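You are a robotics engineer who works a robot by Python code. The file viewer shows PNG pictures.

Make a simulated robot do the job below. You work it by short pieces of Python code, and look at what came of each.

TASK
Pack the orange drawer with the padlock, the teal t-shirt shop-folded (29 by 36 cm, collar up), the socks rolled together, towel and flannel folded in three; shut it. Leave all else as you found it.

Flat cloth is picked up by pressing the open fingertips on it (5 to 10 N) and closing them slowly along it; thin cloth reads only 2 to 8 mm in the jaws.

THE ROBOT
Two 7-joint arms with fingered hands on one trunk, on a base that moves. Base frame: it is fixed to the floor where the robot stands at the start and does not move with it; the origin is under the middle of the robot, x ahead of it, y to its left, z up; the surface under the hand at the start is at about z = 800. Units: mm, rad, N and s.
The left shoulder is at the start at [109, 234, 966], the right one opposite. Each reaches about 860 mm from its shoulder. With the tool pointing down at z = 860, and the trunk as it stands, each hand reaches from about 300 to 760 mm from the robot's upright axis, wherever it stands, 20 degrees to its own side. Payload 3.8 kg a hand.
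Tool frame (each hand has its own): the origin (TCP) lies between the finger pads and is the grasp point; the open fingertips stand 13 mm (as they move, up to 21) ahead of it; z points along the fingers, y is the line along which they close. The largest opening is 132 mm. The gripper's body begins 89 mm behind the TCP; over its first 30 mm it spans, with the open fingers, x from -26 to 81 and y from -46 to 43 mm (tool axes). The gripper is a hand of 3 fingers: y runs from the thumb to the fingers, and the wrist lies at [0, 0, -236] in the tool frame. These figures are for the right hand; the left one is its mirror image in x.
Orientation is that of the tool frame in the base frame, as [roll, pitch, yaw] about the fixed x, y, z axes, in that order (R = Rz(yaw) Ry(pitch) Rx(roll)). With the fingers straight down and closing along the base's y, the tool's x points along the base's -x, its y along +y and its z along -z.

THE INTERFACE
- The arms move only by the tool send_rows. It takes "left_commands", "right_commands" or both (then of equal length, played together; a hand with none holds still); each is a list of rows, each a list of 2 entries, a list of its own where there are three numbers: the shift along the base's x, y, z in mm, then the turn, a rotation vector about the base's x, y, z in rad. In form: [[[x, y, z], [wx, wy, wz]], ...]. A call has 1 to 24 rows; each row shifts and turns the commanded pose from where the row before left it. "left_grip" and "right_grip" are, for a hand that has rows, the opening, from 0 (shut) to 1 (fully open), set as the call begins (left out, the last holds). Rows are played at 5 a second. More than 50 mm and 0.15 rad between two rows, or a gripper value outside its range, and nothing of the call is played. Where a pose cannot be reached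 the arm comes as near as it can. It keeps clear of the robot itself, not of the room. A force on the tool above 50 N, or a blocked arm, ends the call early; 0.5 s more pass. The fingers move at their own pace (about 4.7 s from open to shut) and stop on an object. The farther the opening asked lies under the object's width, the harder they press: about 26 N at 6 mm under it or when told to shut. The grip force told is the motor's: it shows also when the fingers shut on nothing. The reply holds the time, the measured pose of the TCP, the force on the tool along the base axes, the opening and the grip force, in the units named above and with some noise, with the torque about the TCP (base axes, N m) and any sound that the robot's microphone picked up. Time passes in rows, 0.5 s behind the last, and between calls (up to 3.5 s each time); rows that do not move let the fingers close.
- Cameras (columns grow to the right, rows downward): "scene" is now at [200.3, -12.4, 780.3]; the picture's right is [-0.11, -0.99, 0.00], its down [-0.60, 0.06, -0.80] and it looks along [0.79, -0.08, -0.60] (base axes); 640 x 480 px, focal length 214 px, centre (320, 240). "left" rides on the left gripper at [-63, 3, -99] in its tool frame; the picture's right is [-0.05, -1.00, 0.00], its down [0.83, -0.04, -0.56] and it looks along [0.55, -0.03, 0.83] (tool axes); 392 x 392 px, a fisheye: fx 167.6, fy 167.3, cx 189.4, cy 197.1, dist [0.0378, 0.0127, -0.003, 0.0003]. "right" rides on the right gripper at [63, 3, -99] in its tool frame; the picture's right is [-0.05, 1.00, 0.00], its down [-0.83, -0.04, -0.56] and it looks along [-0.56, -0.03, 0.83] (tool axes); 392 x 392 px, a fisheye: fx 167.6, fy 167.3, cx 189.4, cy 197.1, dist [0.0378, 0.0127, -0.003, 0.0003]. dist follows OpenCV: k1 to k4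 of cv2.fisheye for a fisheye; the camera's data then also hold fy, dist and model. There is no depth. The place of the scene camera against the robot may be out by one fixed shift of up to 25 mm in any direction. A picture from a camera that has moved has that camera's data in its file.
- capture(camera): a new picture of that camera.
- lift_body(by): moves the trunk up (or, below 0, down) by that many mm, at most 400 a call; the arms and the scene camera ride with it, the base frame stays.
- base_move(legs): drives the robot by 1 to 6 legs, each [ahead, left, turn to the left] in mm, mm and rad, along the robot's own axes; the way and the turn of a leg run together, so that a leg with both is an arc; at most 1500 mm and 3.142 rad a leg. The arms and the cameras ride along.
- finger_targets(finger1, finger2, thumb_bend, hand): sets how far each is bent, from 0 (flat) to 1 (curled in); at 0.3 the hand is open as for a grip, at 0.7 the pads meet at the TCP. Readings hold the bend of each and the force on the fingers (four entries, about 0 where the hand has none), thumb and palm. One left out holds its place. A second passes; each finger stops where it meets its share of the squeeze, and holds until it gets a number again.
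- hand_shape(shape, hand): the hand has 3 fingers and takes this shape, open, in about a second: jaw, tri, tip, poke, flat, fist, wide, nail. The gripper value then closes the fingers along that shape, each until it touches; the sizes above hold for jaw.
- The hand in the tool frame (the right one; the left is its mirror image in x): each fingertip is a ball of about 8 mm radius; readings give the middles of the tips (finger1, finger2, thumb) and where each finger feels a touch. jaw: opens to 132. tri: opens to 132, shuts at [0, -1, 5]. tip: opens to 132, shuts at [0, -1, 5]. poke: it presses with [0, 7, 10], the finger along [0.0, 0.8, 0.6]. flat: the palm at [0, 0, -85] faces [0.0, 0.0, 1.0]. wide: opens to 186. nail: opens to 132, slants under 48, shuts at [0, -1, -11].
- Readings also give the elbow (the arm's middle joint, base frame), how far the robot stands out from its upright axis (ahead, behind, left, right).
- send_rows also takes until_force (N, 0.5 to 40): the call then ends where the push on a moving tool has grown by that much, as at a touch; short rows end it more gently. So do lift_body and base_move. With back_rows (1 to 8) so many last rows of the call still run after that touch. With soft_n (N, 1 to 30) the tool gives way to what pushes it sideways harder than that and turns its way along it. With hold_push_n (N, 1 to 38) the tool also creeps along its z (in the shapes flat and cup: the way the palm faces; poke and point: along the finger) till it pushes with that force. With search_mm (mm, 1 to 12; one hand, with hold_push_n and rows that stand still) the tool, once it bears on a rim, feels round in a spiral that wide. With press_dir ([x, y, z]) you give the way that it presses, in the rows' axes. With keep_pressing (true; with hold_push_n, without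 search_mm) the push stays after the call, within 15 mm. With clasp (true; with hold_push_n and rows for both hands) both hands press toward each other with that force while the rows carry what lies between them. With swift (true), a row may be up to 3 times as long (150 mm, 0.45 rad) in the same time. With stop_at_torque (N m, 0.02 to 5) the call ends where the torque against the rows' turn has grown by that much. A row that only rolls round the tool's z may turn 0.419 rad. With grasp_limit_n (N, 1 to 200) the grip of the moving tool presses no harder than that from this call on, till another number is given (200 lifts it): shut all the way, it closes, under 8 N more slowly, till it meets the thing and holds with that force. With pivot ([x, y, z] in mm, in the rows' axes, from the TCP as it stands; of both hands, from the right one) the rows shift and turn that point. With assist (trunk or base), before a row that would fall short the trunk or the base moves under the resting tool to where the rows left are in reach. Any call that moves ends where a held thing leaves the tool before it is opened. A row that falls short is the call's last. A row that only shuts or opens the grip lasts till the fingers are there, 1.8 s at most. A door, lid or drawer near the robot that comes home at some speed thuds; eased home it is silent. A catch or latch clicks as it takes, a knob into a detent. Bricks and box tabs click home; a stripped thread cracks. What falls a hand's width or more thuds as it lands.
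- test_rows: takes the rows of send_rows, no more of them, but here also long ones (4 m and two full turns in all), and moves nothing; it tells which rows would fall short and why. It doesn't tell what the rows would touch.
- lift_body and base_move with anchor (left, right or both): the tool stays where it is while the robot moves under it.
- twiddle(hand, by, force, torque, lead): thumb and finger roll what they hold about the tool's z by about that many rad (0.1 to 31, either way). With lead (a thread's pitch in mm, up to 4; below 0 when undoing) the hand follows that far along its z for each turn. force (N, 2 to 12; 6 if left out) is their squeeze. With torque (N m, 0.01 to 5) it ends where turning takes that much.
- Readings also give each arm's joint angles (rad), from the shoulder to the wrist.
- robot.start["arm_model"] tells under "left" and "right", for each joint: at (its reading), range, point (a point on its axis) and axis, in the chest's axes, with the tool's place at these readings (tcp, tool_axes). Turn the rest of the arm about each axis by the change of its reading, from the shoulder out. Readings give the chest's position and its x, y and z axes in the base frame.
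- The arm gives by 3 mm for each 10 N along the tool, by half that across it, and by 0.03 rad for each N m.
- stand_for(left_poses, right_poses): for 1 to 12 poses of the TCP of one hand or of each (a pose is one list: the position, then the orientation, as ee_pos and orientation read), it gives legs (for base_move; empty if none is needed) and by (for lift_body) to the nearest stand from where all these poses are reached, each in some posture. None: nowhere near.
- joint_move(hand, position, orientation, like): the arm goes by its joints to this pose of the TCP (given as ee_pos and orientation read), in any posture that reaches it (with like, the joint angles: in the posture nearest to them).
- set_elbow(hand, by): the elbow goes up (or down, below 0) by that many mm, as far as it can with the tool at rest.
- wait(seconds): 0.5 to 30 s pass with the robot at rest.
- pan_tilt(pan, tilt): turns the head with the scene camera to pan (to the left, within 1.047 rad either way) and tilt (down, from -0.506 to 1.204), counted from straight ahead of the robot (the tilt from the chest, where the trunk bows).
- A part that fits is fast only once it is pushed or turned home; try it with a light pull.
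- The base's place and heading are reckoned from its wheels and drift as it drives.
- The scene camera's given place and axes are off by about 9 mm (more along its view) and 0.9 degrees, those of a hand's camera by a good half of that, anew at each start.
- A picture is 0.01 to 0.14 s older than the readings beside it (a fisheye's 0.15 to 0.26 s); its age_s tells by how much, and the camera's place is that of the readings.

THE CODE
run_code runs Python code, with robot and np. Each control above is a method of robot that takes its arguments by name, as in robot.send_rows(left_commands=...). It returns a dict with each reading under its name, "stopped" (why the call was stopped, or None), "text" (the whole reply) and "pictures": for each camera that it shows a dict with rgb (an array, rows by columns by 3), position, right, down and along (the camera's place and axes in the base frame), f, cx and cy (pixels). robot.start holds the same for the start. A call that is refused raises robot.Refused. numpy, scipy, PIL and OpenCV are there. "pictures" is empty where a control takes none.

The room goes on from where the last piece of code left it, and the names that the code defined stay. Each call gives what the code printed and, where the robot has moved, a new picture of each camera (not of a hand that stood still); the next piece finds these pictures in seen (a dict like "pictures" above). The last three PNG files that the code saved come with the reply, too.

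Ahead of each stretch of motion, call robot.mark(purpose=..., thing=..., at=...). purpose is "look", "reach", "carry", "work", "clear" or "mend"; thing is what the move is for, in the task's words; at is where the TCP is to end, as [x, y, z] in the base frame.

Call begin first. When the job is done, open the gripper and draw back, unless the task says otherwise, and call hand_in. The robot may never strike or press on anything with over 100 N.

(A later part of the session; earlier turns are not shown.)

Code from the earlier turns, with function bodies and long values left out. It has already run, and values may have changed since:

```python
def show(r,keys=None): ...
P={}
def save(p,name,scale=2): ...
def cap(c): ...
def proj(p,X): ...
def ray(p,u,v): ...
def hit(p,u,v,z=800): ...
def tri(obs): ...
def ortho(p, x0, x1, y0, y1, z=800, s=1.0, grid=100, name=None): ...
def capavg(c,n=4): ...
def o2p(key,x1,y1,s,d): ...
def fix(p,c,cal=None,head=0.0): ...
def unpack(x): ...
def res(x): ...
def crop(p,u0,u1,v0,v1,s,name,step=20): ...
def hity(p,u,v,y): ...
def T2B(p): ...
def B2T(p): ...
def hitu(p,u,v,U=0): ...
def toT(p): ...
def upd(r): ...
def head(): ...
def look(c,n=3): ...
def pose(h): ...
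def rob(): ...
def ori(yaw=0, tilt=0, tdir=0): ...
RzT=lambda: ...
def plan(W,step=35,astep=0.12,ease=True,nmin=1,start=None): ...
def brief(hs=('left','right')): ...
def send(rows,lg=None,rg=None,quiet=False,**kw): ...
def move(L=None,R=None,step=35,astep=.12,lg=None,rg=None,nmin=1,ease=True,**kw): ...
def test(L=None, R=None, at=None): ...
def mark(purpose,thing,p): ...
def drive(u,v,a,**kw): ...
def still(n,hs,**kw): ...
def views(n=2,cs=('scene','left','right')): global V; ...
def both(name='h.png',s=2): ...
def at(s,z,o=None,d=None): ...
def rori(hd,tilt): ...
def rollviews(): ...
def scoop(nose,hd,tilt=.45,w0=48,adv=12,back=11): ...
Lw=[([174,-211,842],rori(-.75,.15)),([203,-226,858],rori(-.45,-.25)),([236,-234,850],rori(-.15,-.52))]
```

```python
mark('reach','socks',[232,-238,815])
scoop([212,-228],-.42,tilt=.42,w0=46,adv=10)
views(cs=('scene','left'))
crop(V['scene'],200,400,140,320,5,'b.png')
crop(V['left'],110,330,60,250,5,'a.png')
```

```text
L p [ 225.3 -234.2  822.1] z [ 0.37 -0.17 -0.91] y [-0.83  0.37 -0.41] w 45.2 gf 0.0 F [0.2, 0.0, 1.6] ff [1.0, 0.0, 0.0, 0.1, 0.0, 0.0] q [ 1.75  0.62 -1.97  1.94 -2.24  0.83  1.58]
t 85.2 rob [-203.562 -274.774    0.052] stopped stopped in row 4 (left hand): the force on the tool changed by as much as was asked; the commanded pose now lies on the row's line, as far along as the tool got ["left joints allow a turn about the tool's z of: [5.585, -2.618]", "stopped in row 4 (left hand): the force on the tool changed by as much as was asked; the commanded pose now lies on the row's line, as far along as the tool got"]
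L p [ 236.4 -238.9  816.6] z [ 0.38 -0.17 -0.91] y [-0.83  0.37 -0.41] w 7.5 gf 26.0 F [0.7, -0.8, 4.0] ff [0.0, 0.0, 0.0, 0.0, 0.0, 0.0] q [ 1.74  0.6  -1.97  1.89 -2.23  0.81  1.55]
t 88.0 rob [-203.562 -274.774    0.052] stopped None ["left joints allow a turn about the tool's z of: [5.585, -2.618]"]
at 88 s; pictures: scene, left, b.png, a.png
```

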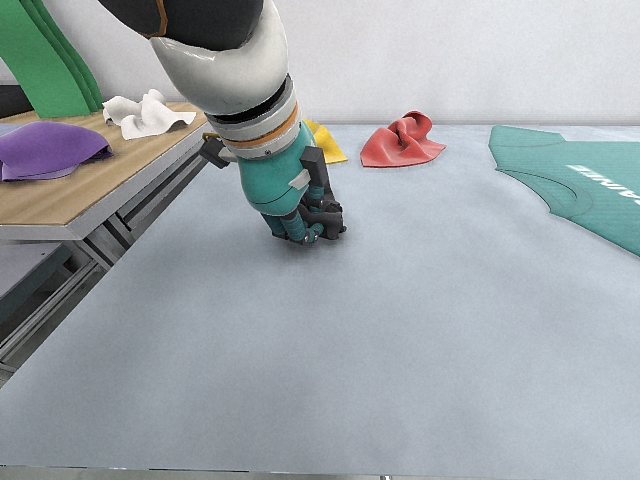

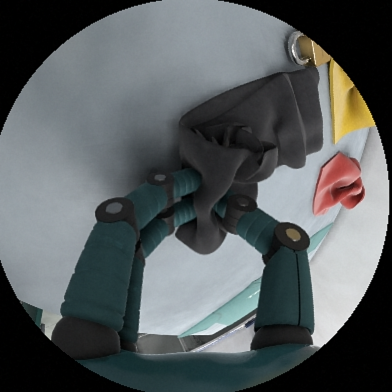

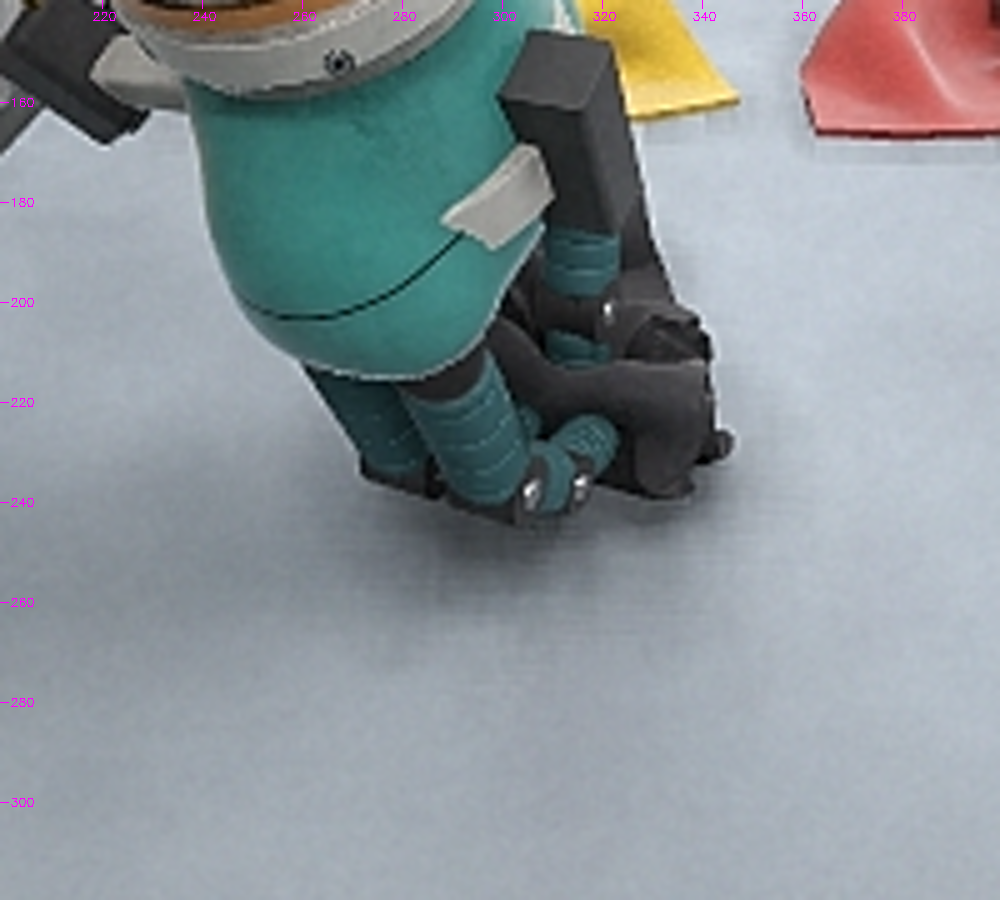

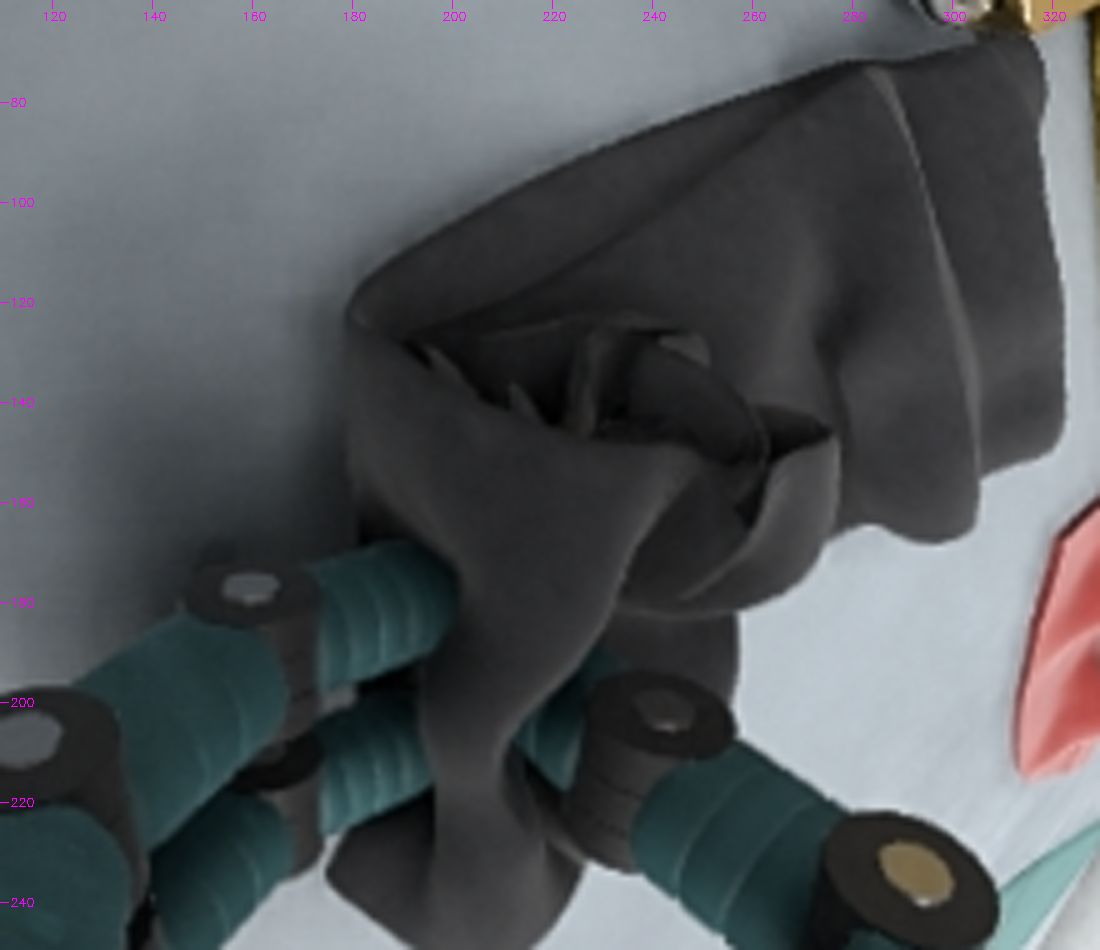

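```python
Lw=[([205,-240,823],rori(-.36,.4)),([160,-240,826],rori(-.3,.33)),([170,-240,848],rori(-.22,.05)),([198,-236,862],rori(-.1,-.35)),([228,-231,854],rori(.0,-.58))]
test(L=Lw+[([252,-228,836],rori(.05,-.5))])
mark('work','socks',[252,-228,836])
move(L=Lw,step=16,astep=.1)
views(cs=('scene','left'))
crop(V['scene'],200,400,140,320,5,'b.png')
crop(V['left'],110,330,60,250,5,'a.png')
```

```text
every row is in reach
L p [ 226.6 -230.4  852.4] z [-0.55  0.   -0.83] y [-0.83 -0.    0.55] w 7.8 gf 26.0 F [-0.6, -0.5, 0.5] ff [0.1, 0.1, 0.0, 0.0, 0.1, 0.1] q [ 1.6   0.24 -1.7   0.71 -0.95  1.67  0.66]
t 91.8 rob [-203.562 -274.774    0.052] stopped None ["left joints allow a turn about the tool's z of: [3.665, -2.443]"]
at 94 s; pictures: scene, left, b.png, a.png
```

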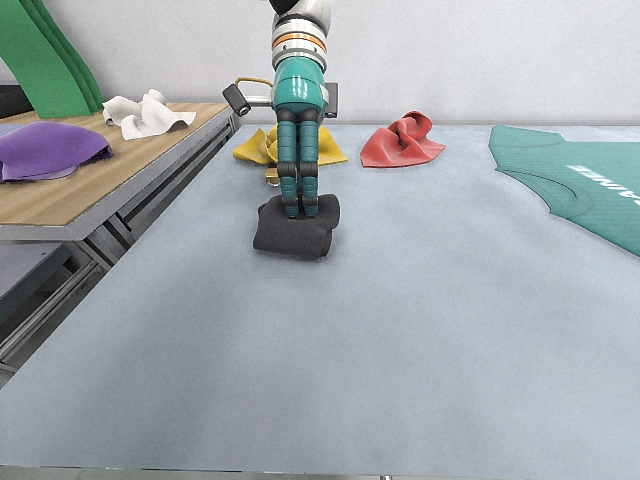

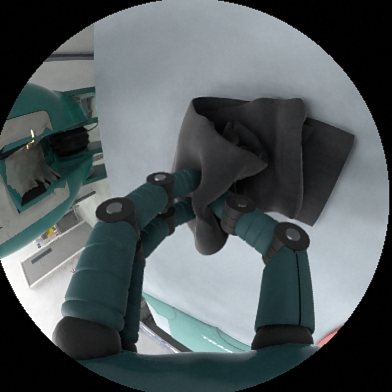

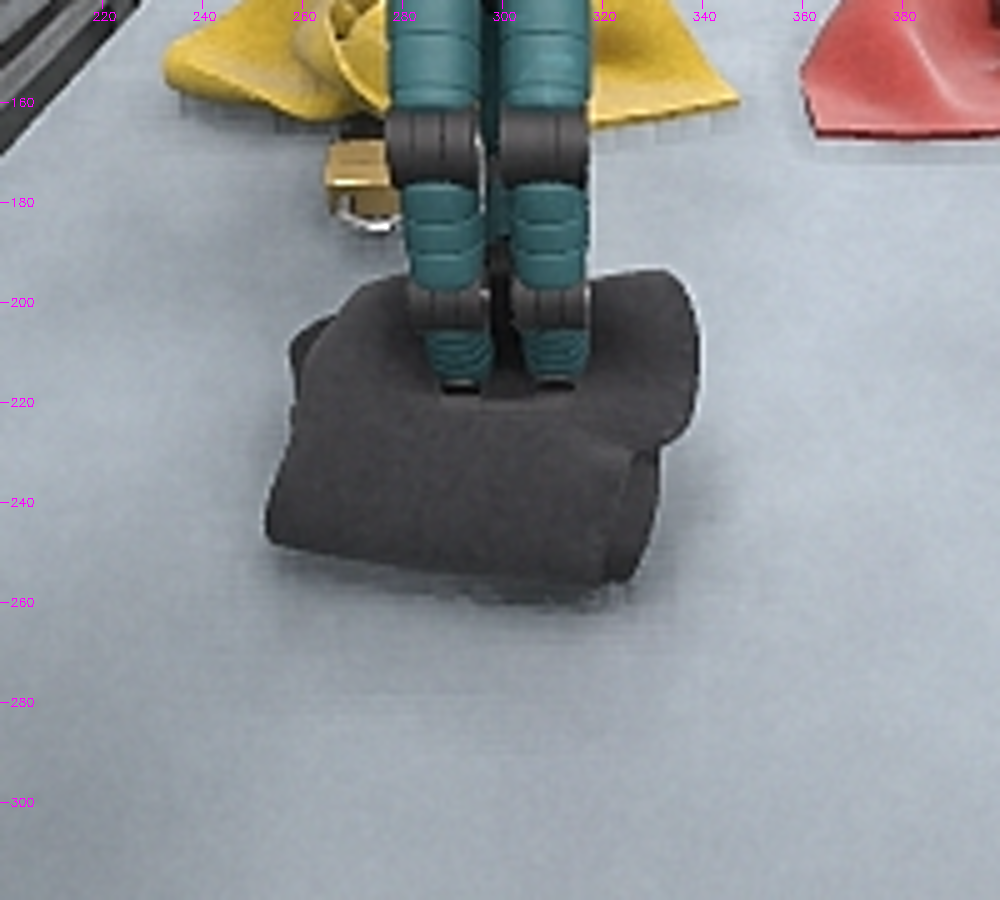

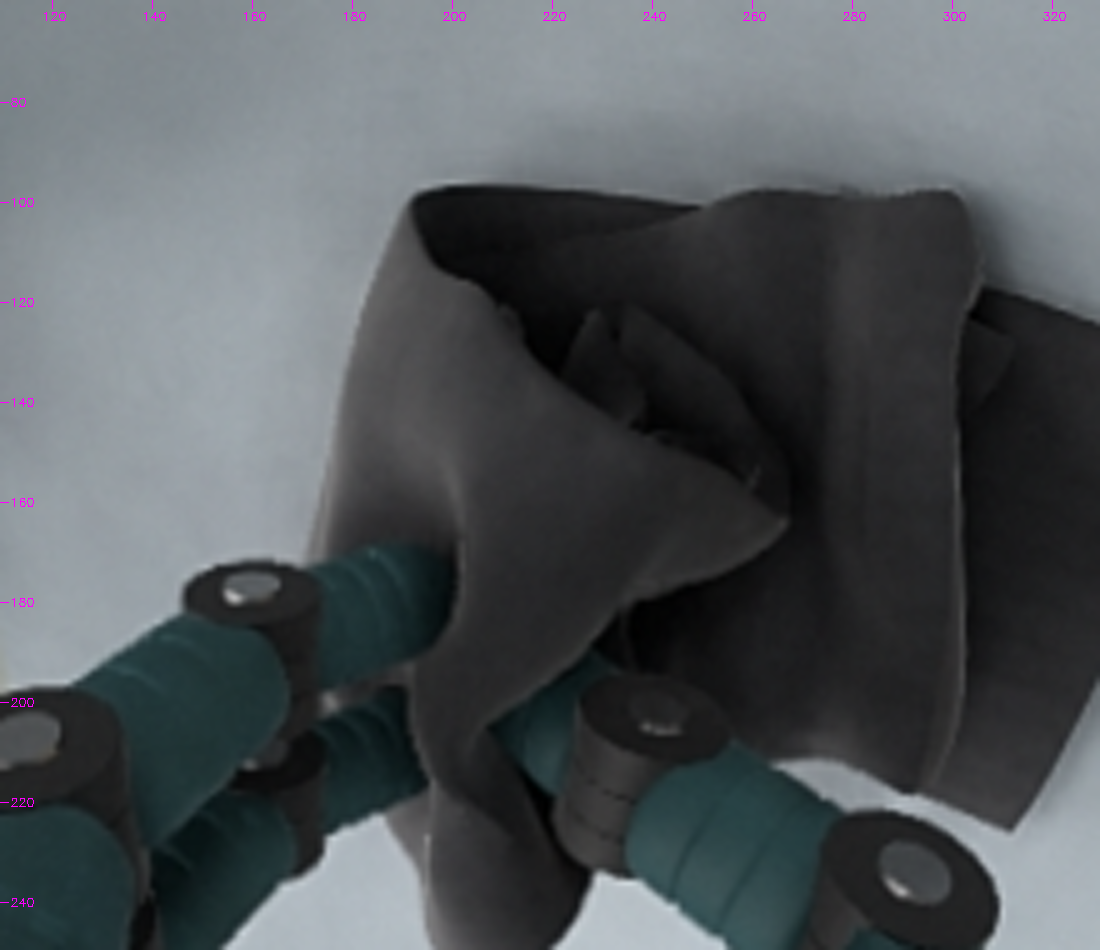

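```python
move(L=[([250,-228,838],rori(0,-.5))],step=9,astep=.08)
mark('clear','socks',[245,-228,915])
move(L=[[255,-228,845]],lg=.28,nmin=6,ease=False,quiet=True)
move(L=[([262,-228,876],rori(-.05,-.35)),([245,-228,915],rori(-.1,-.05))],lg=.75,step=22,astep=.1)
rollviews()
```

```text
L p [ 250.4 -227.6  838. ] z [-0.48  0.   -0.88] y [-0.88  0.    0.48] w 7.8 gf 25.9 F [-1.2, -0.3, 1.8] ff [0.1, 0.0, 0.2, 0.0, 0.1, 0.0] q [ 1.59  0.21 -1.72  0.64 -0.99  1.61  0.61]
t 99.8 rob [-203.562 -274.774    0.052] stopped None ["left joints allow a turn about the tool's z of: [3.665, -2.443]"]
L p [ 245.3 -228.5  914.6] z [-0.05  0.01 -1.  ] y [-0.99  0.1   0.05] w 96.2 gf 0.0 F [0.1, -0.1, 0.4] ff [0.0, 0.0, 0.0, 0.1, 0.1, 0.0] q [ 1.86  0.58 -1.77  1.52 -1.24  1.18  1.04]
t 103.6 rob [-203.562 -274.774    0.052] stopped None ["left joints allow a turn about the tool's z of: [4.014, -2.443]"]
at 104 s; pictures: scene, left, b.png, a.png, c.png
```

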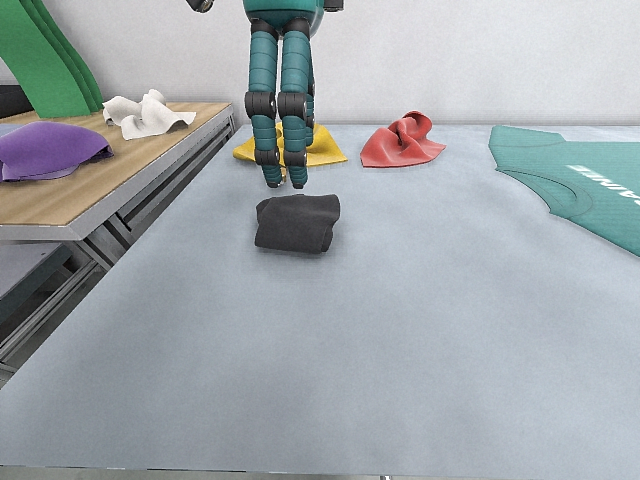

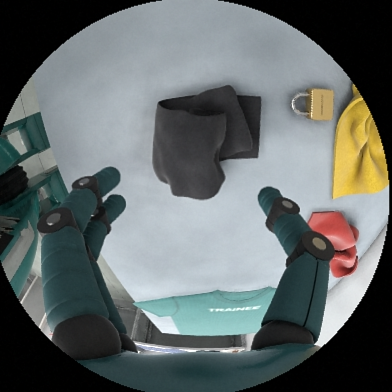

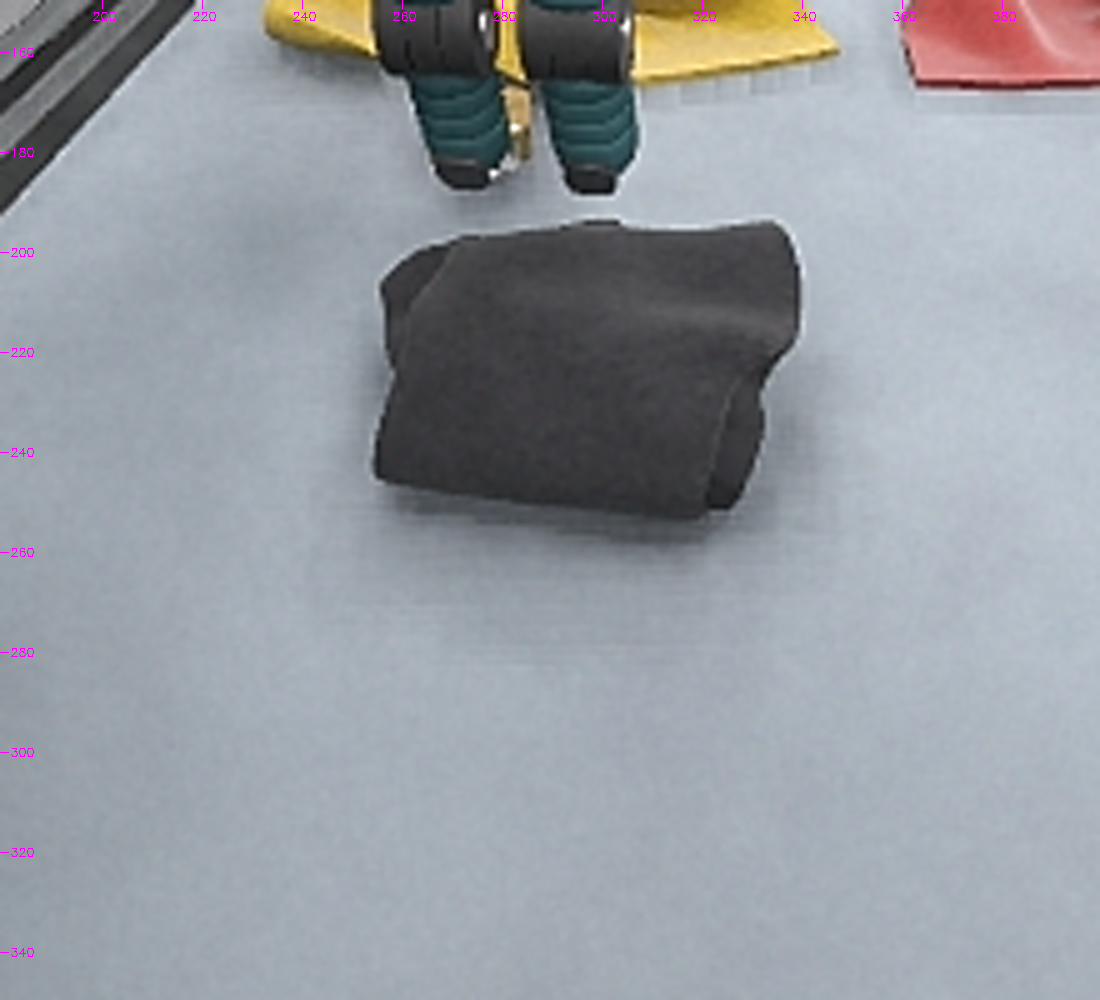

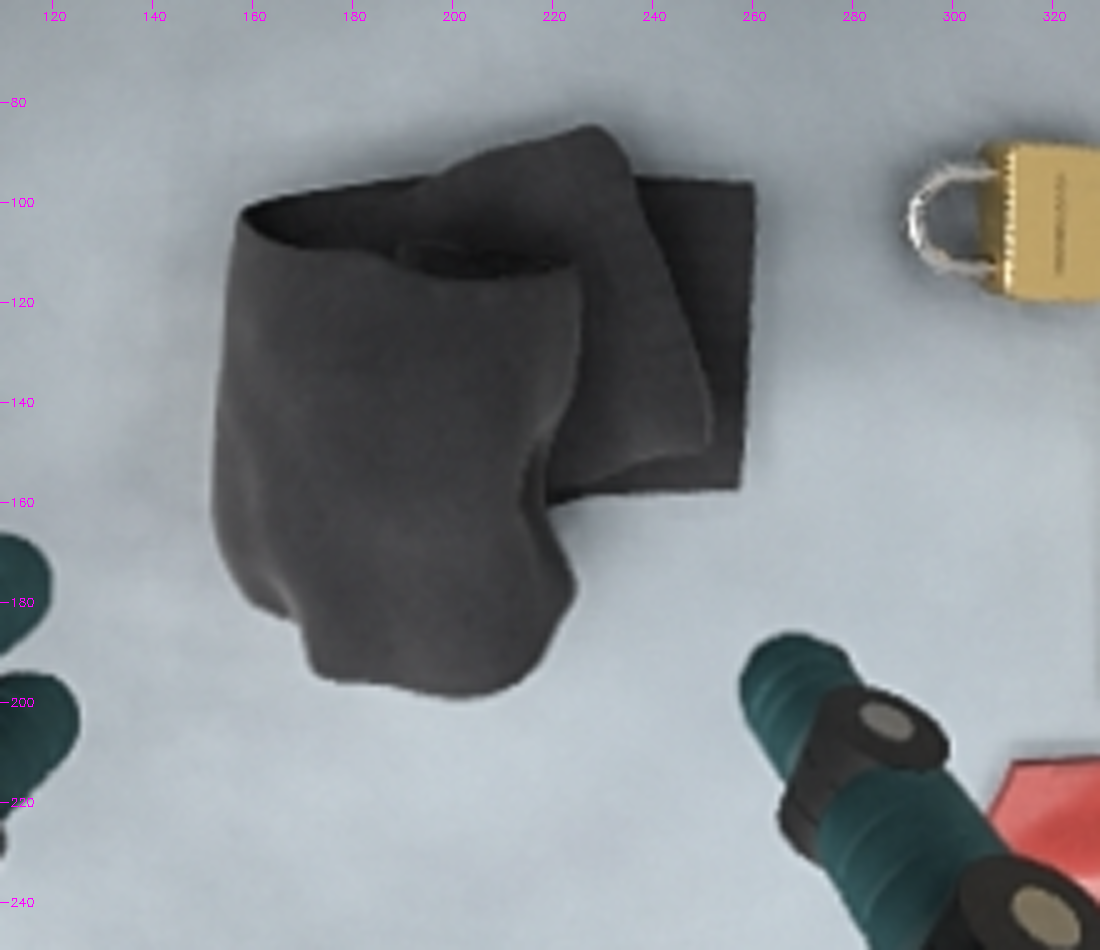

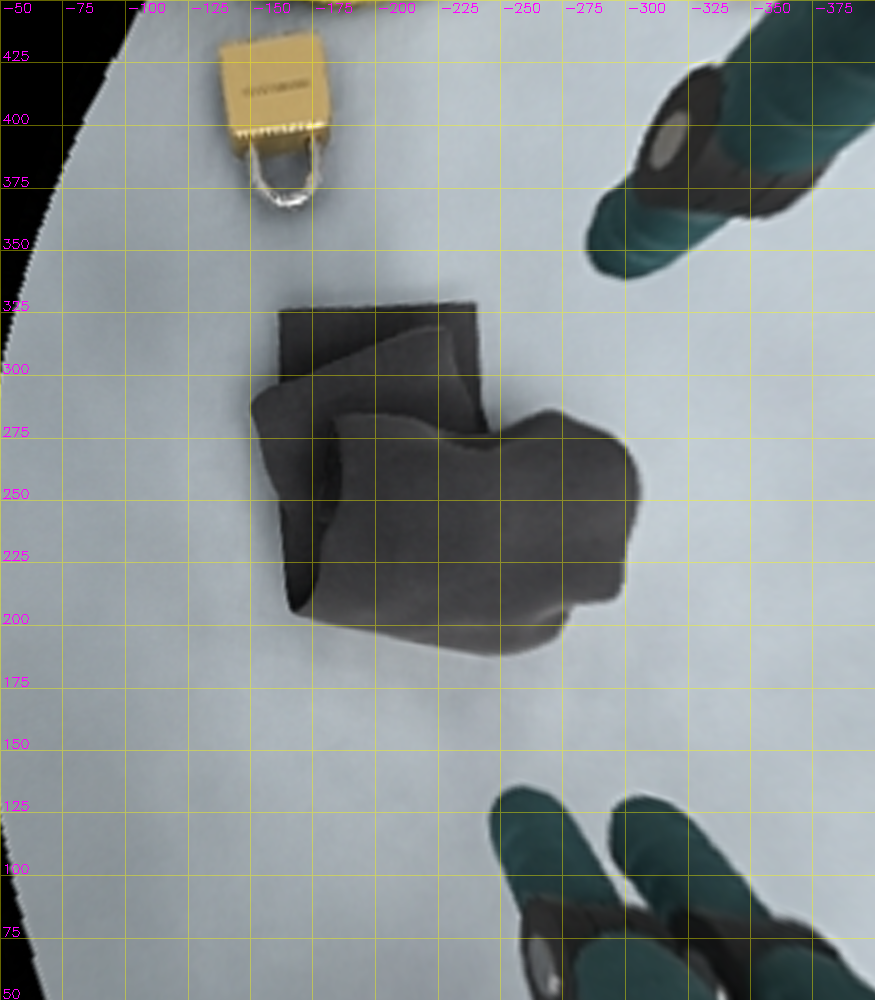

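```python
mark('reach','socks',[220,-218,815])
scoop([195,-216],-.1,tilt=.42,w0=52,adv=8)
views(cs=('scene','left'))
crop(V['left'],110,330,60,250,5,'a.png')
```

```text
L p [ 212.7 -217.5  823.9] z [ 0.4  -0.04 -0.91] y [-0.91  0.09 -0.41] w 51.7 gf 0.0 F [0.4, 0.0, 1.7] ff [1.2, 0.0, 0.1, 0.0, 0.0, 0.1] q [ 1.8   0.56 -2.02  1.99 -2.22  0.95  1.96]
t 107.0 rob [-203.562 -274.774    0.052] stopped stopped in row 4 (left hand): the force on the tool changed by as much as was asked; the commanded pose now lies on the row's line, as far along as the tool got ["left joints allow a turn about the tool's z of: [5.76, -2.094]", "stopped in row 4 (left hand): the force on the tool changed by as much as was asked; the commanded pose now lies on the row's line, as far along as the tool got"]
L p [ 220.7 -219.7  815.4] z [ 0.41 -0.04 -0.91] y [-0.91  0.09 -0.41] w 10.9 gf 26.4 F [-0.4, 0.4, 3.4] ff [0.1, 0.0, 0.0, 0.0, 0.1, 0.0] q [ 1.78  0.55 -2.02  1.94 -2.23  0.94  1.95]
t 110.3 rob [-203.562 -274.774    0.052] stopped None ["left joints allow a turn about the tool's z of: [5.76, -2.094]"]
at 110 s; pictures: scene, left, a.png
```

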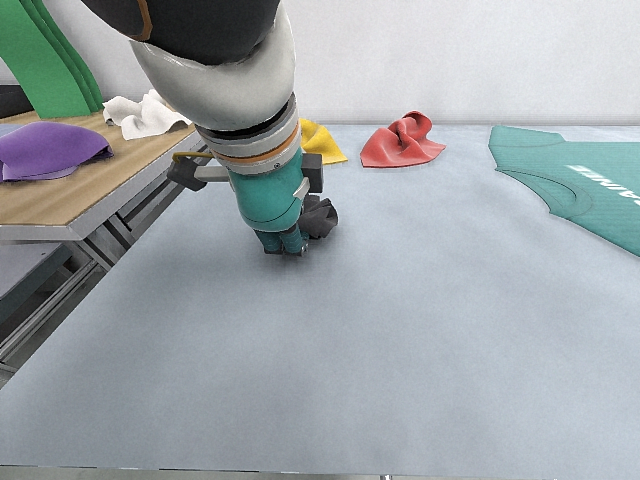

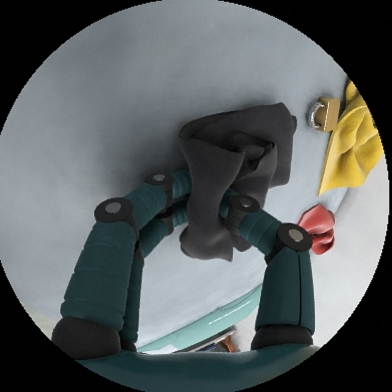

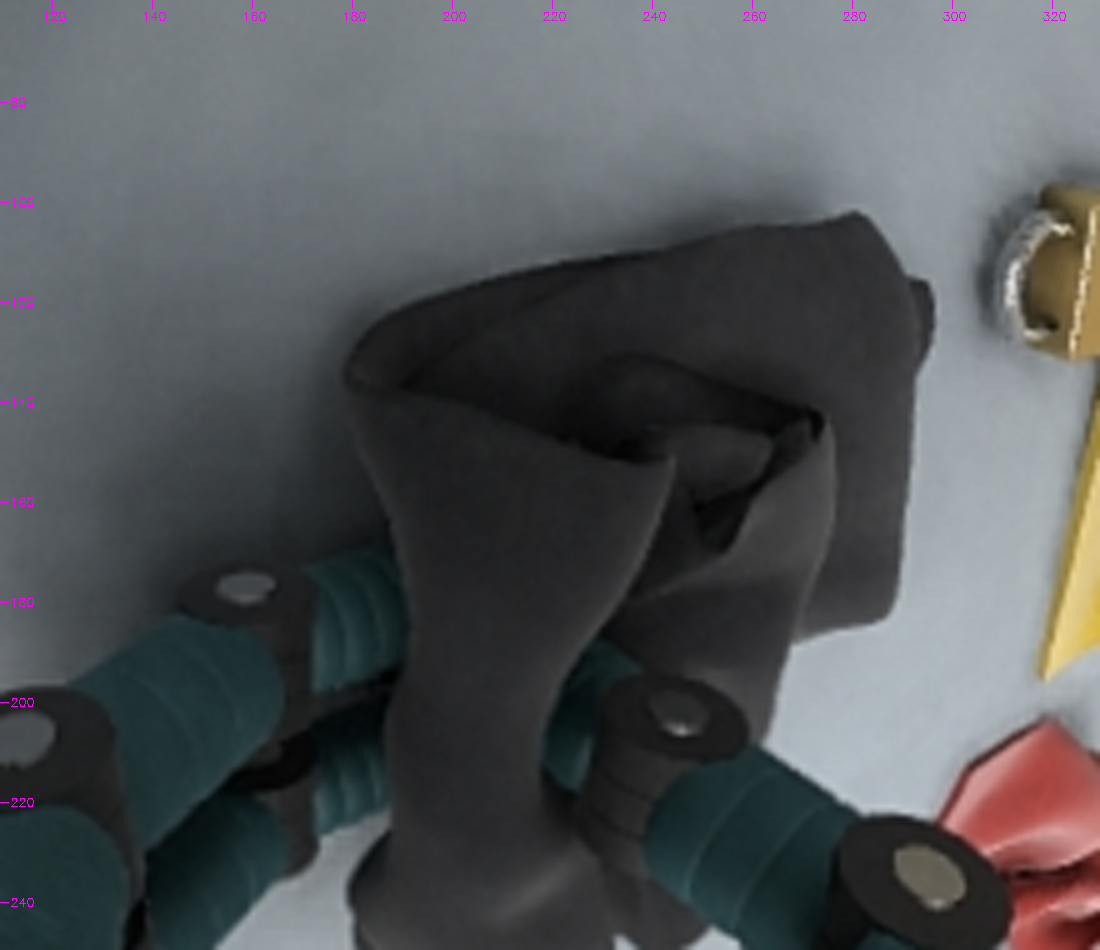

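```python
Lw=[([175,-195,823],rori(-.15,.36)),([85,-95,828],rori(-.25,.2)),([94,-95,851],rori(-.22,-.05)),([122,-95,866],rori(-.12,-.4)),([152,-93,858],rori(0,-.65))]
test(L=Lw+[([180,-92,842],rori(.0,-.6))])
```

```text
every row is in reach
at 110 s; pictures: scene
```

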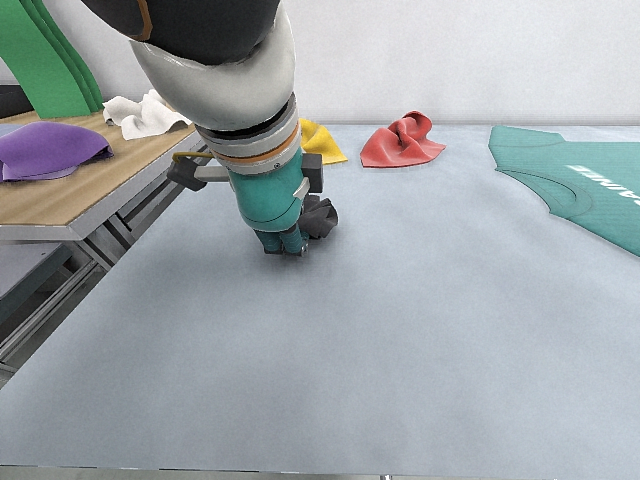

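```python
mark('work','socks',[180,-92,842])
move(L=Lw,step=18,astep=.1)
views(cs=('scene','left'))
crop(V['scene'],110,330,160,340,5,'b.png')
crop(V['left'],110,330,60,250,5,'a.png')
```

```text
L p [151.8 -93.6 857.1] z [-0.61 -0.   -0.79] y [-0.79  0.    0.61] w 9.6 gf 26.5 F [-0.6, -0.2, 0.4] ff [0.1, 0.0, 0.0, 0.1, 0.0, 0.0] q [ 1.68  0.71 -1.98  1.38 -0.8   1.42  0.64]
t 115.1 rob [-203.562 -274.774    0.052] stopped None ["left joints allow a turn about the tool's z of: [3.84, -2.618]"]
at 117 s; pictures: scene, left, b.png, a.png
```

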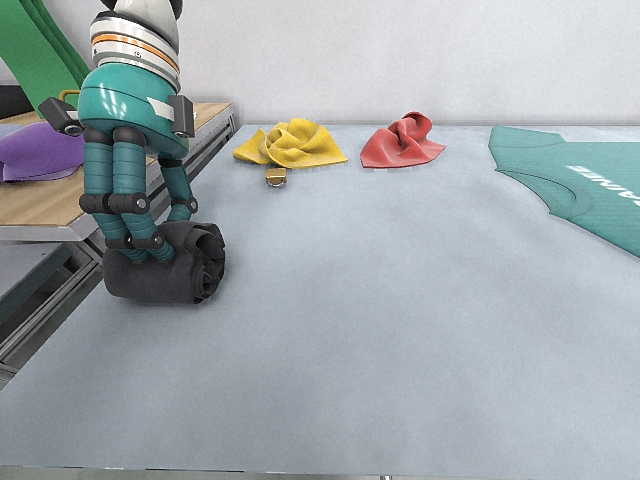

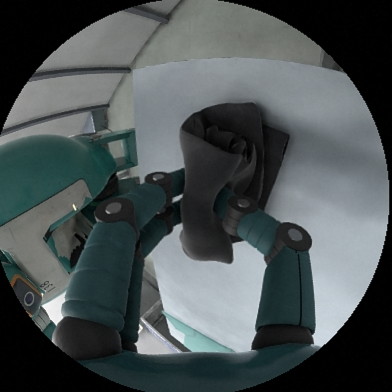

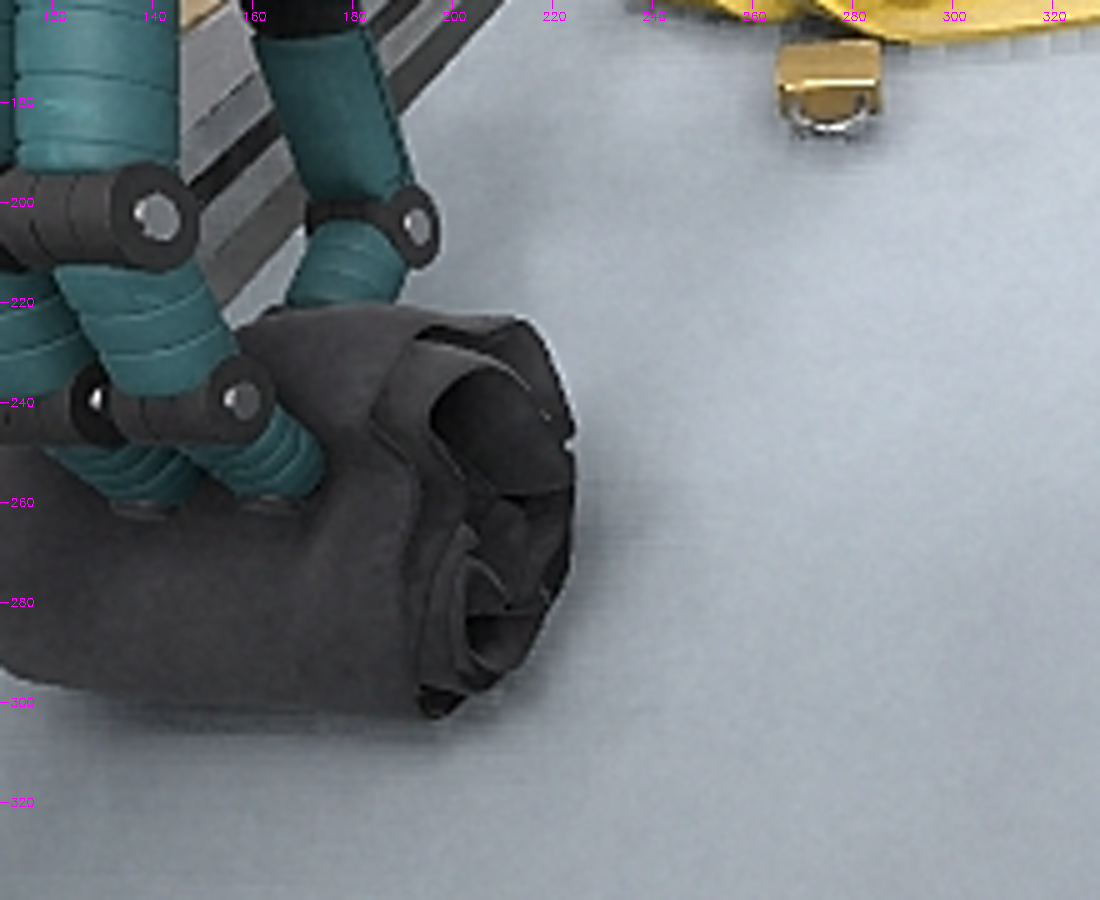

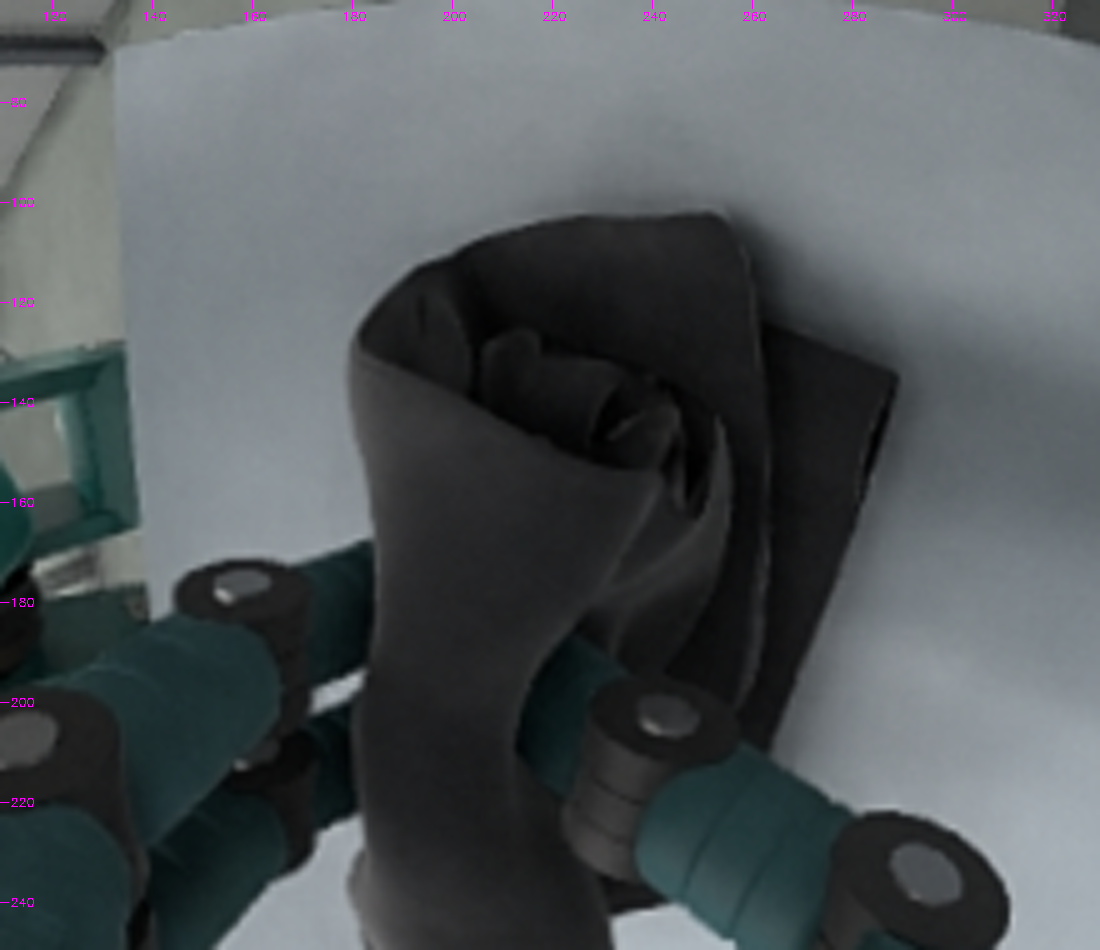

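```python
test(L=[([170,-93,853],rori(0,-.8)),([184,-93,843],rori(0,-.78)),([205,-95,880],rori(0,-.6))])
move(L=[([170,-93,853],rori(0,-.8)),([184,-93,843],rori(0,-.78))],step=9,astep=.08)
mark('clear','socks',[190,-130,930])
move(L=[[191,-93,851]],lg=.3,nmin=6,ease=False,quiet=True)
move(L=[([207,-95,882],rori(0,-.6)),([190,-130,935],rori(-.3,-.1))],lg=.5,step=22,astep=.1)
views(cs=('scene','left'))
crop(V['scene'],90,310,170,350,5,'b.png')
crop(V['left'],90,310,30,220,5,'a.png')
```

```text
every row is in reach
L p [184.1 -92.  843.2] z [-0.7   0.   -0.71] y [-0.71  0.    0.7 ] w 9.6 gf 26.1 F [-0.8, -0.5, 1.2] ff [0.0, 0.1, 0.1, 0.1, 0.1, 0.0] q [ 1.58  0.53 -1.97  0.97 -0.75  1.66  0.48]
t 123.7 rob [-203.562 -274.774    0.052] stopped None ["left joints allow a turn about the tool's z of: [3.665, -2.793]"]
L p [ 189.7 -130.3  934.8] z [-0.09  0.03 -1.  ] y [-0.95  0.29  0.1 ] w 65.5 gf 0.0 F [0.0, -0.2, 0.3] ff [0.0, 0.0, 0.1, 0.0, 0.0, 0.1] q [ 2.01  0.87 -1.98  1.86 -1.17  1.06  0.81]
t 128.1 rob [-203.562 -274.774    0.052] stopped None ["left joints allow a turn about the tool's z of: [3.84, -2.618]"]
at 128 s; pictures: scene, left, b.png, a.png
```

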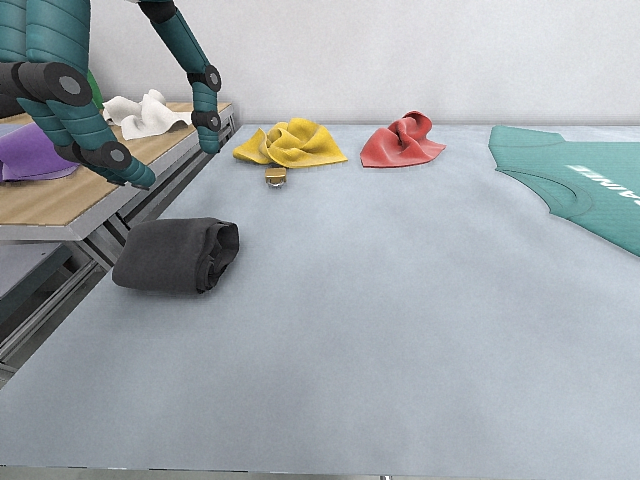

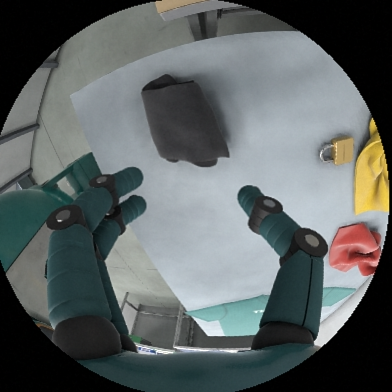

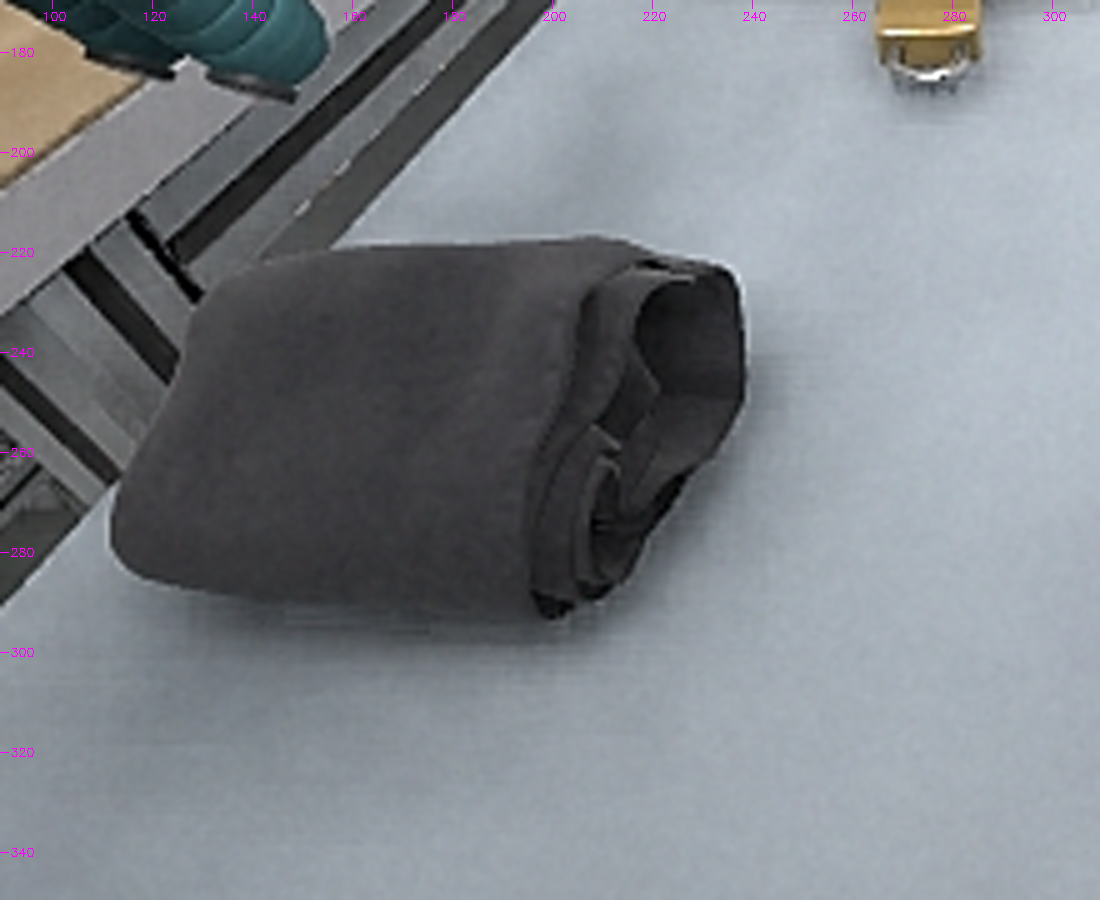

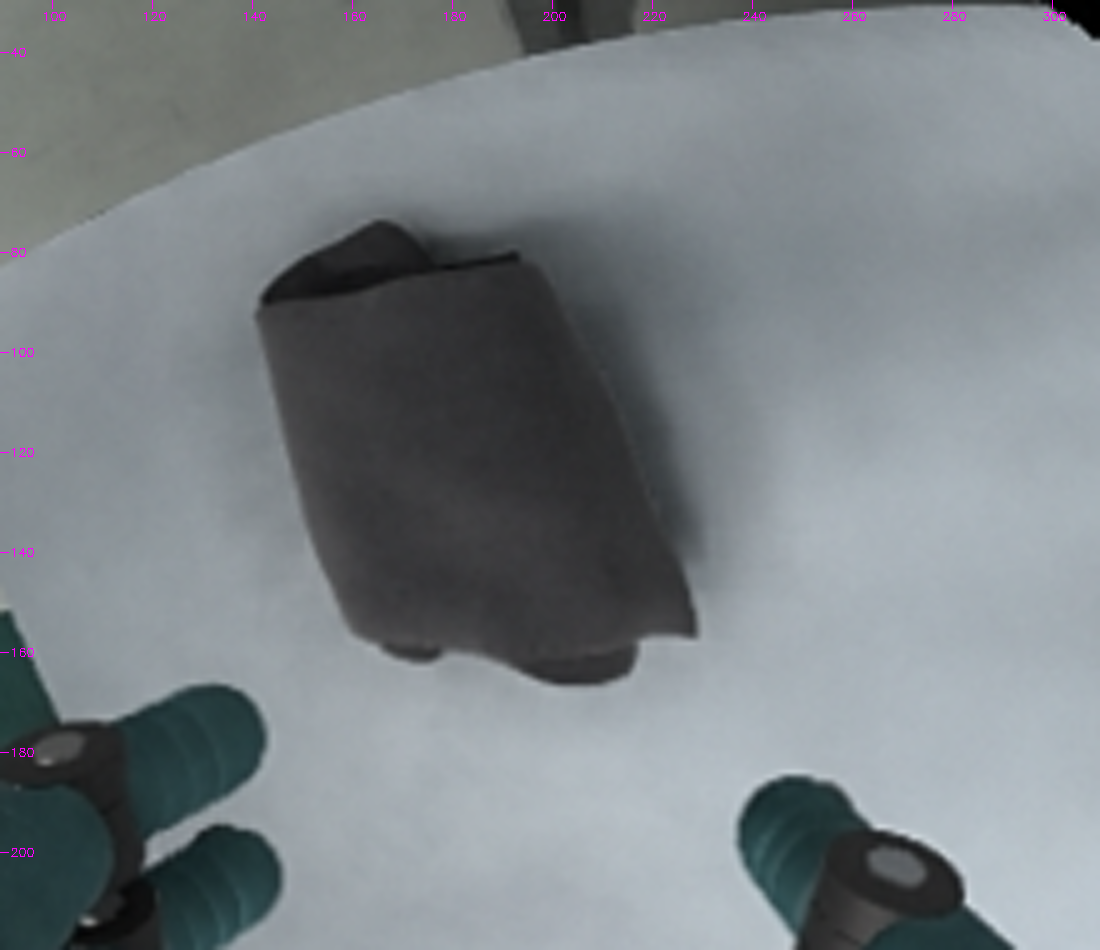

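```python
mark('look','t-shirt',pose('right')[0])
upd(robot.pan_tilt(pan=-0.95,tilt=0.6))
sR=look('scene',4);P['sR']=sR
crop(sR,320,640,0,300,4,'a.png',20)
crop(P['s1'],400,640,0,300,4,'b.png',20)
```

```text
at 130 s; pictures: scene, a.png, b.png
```

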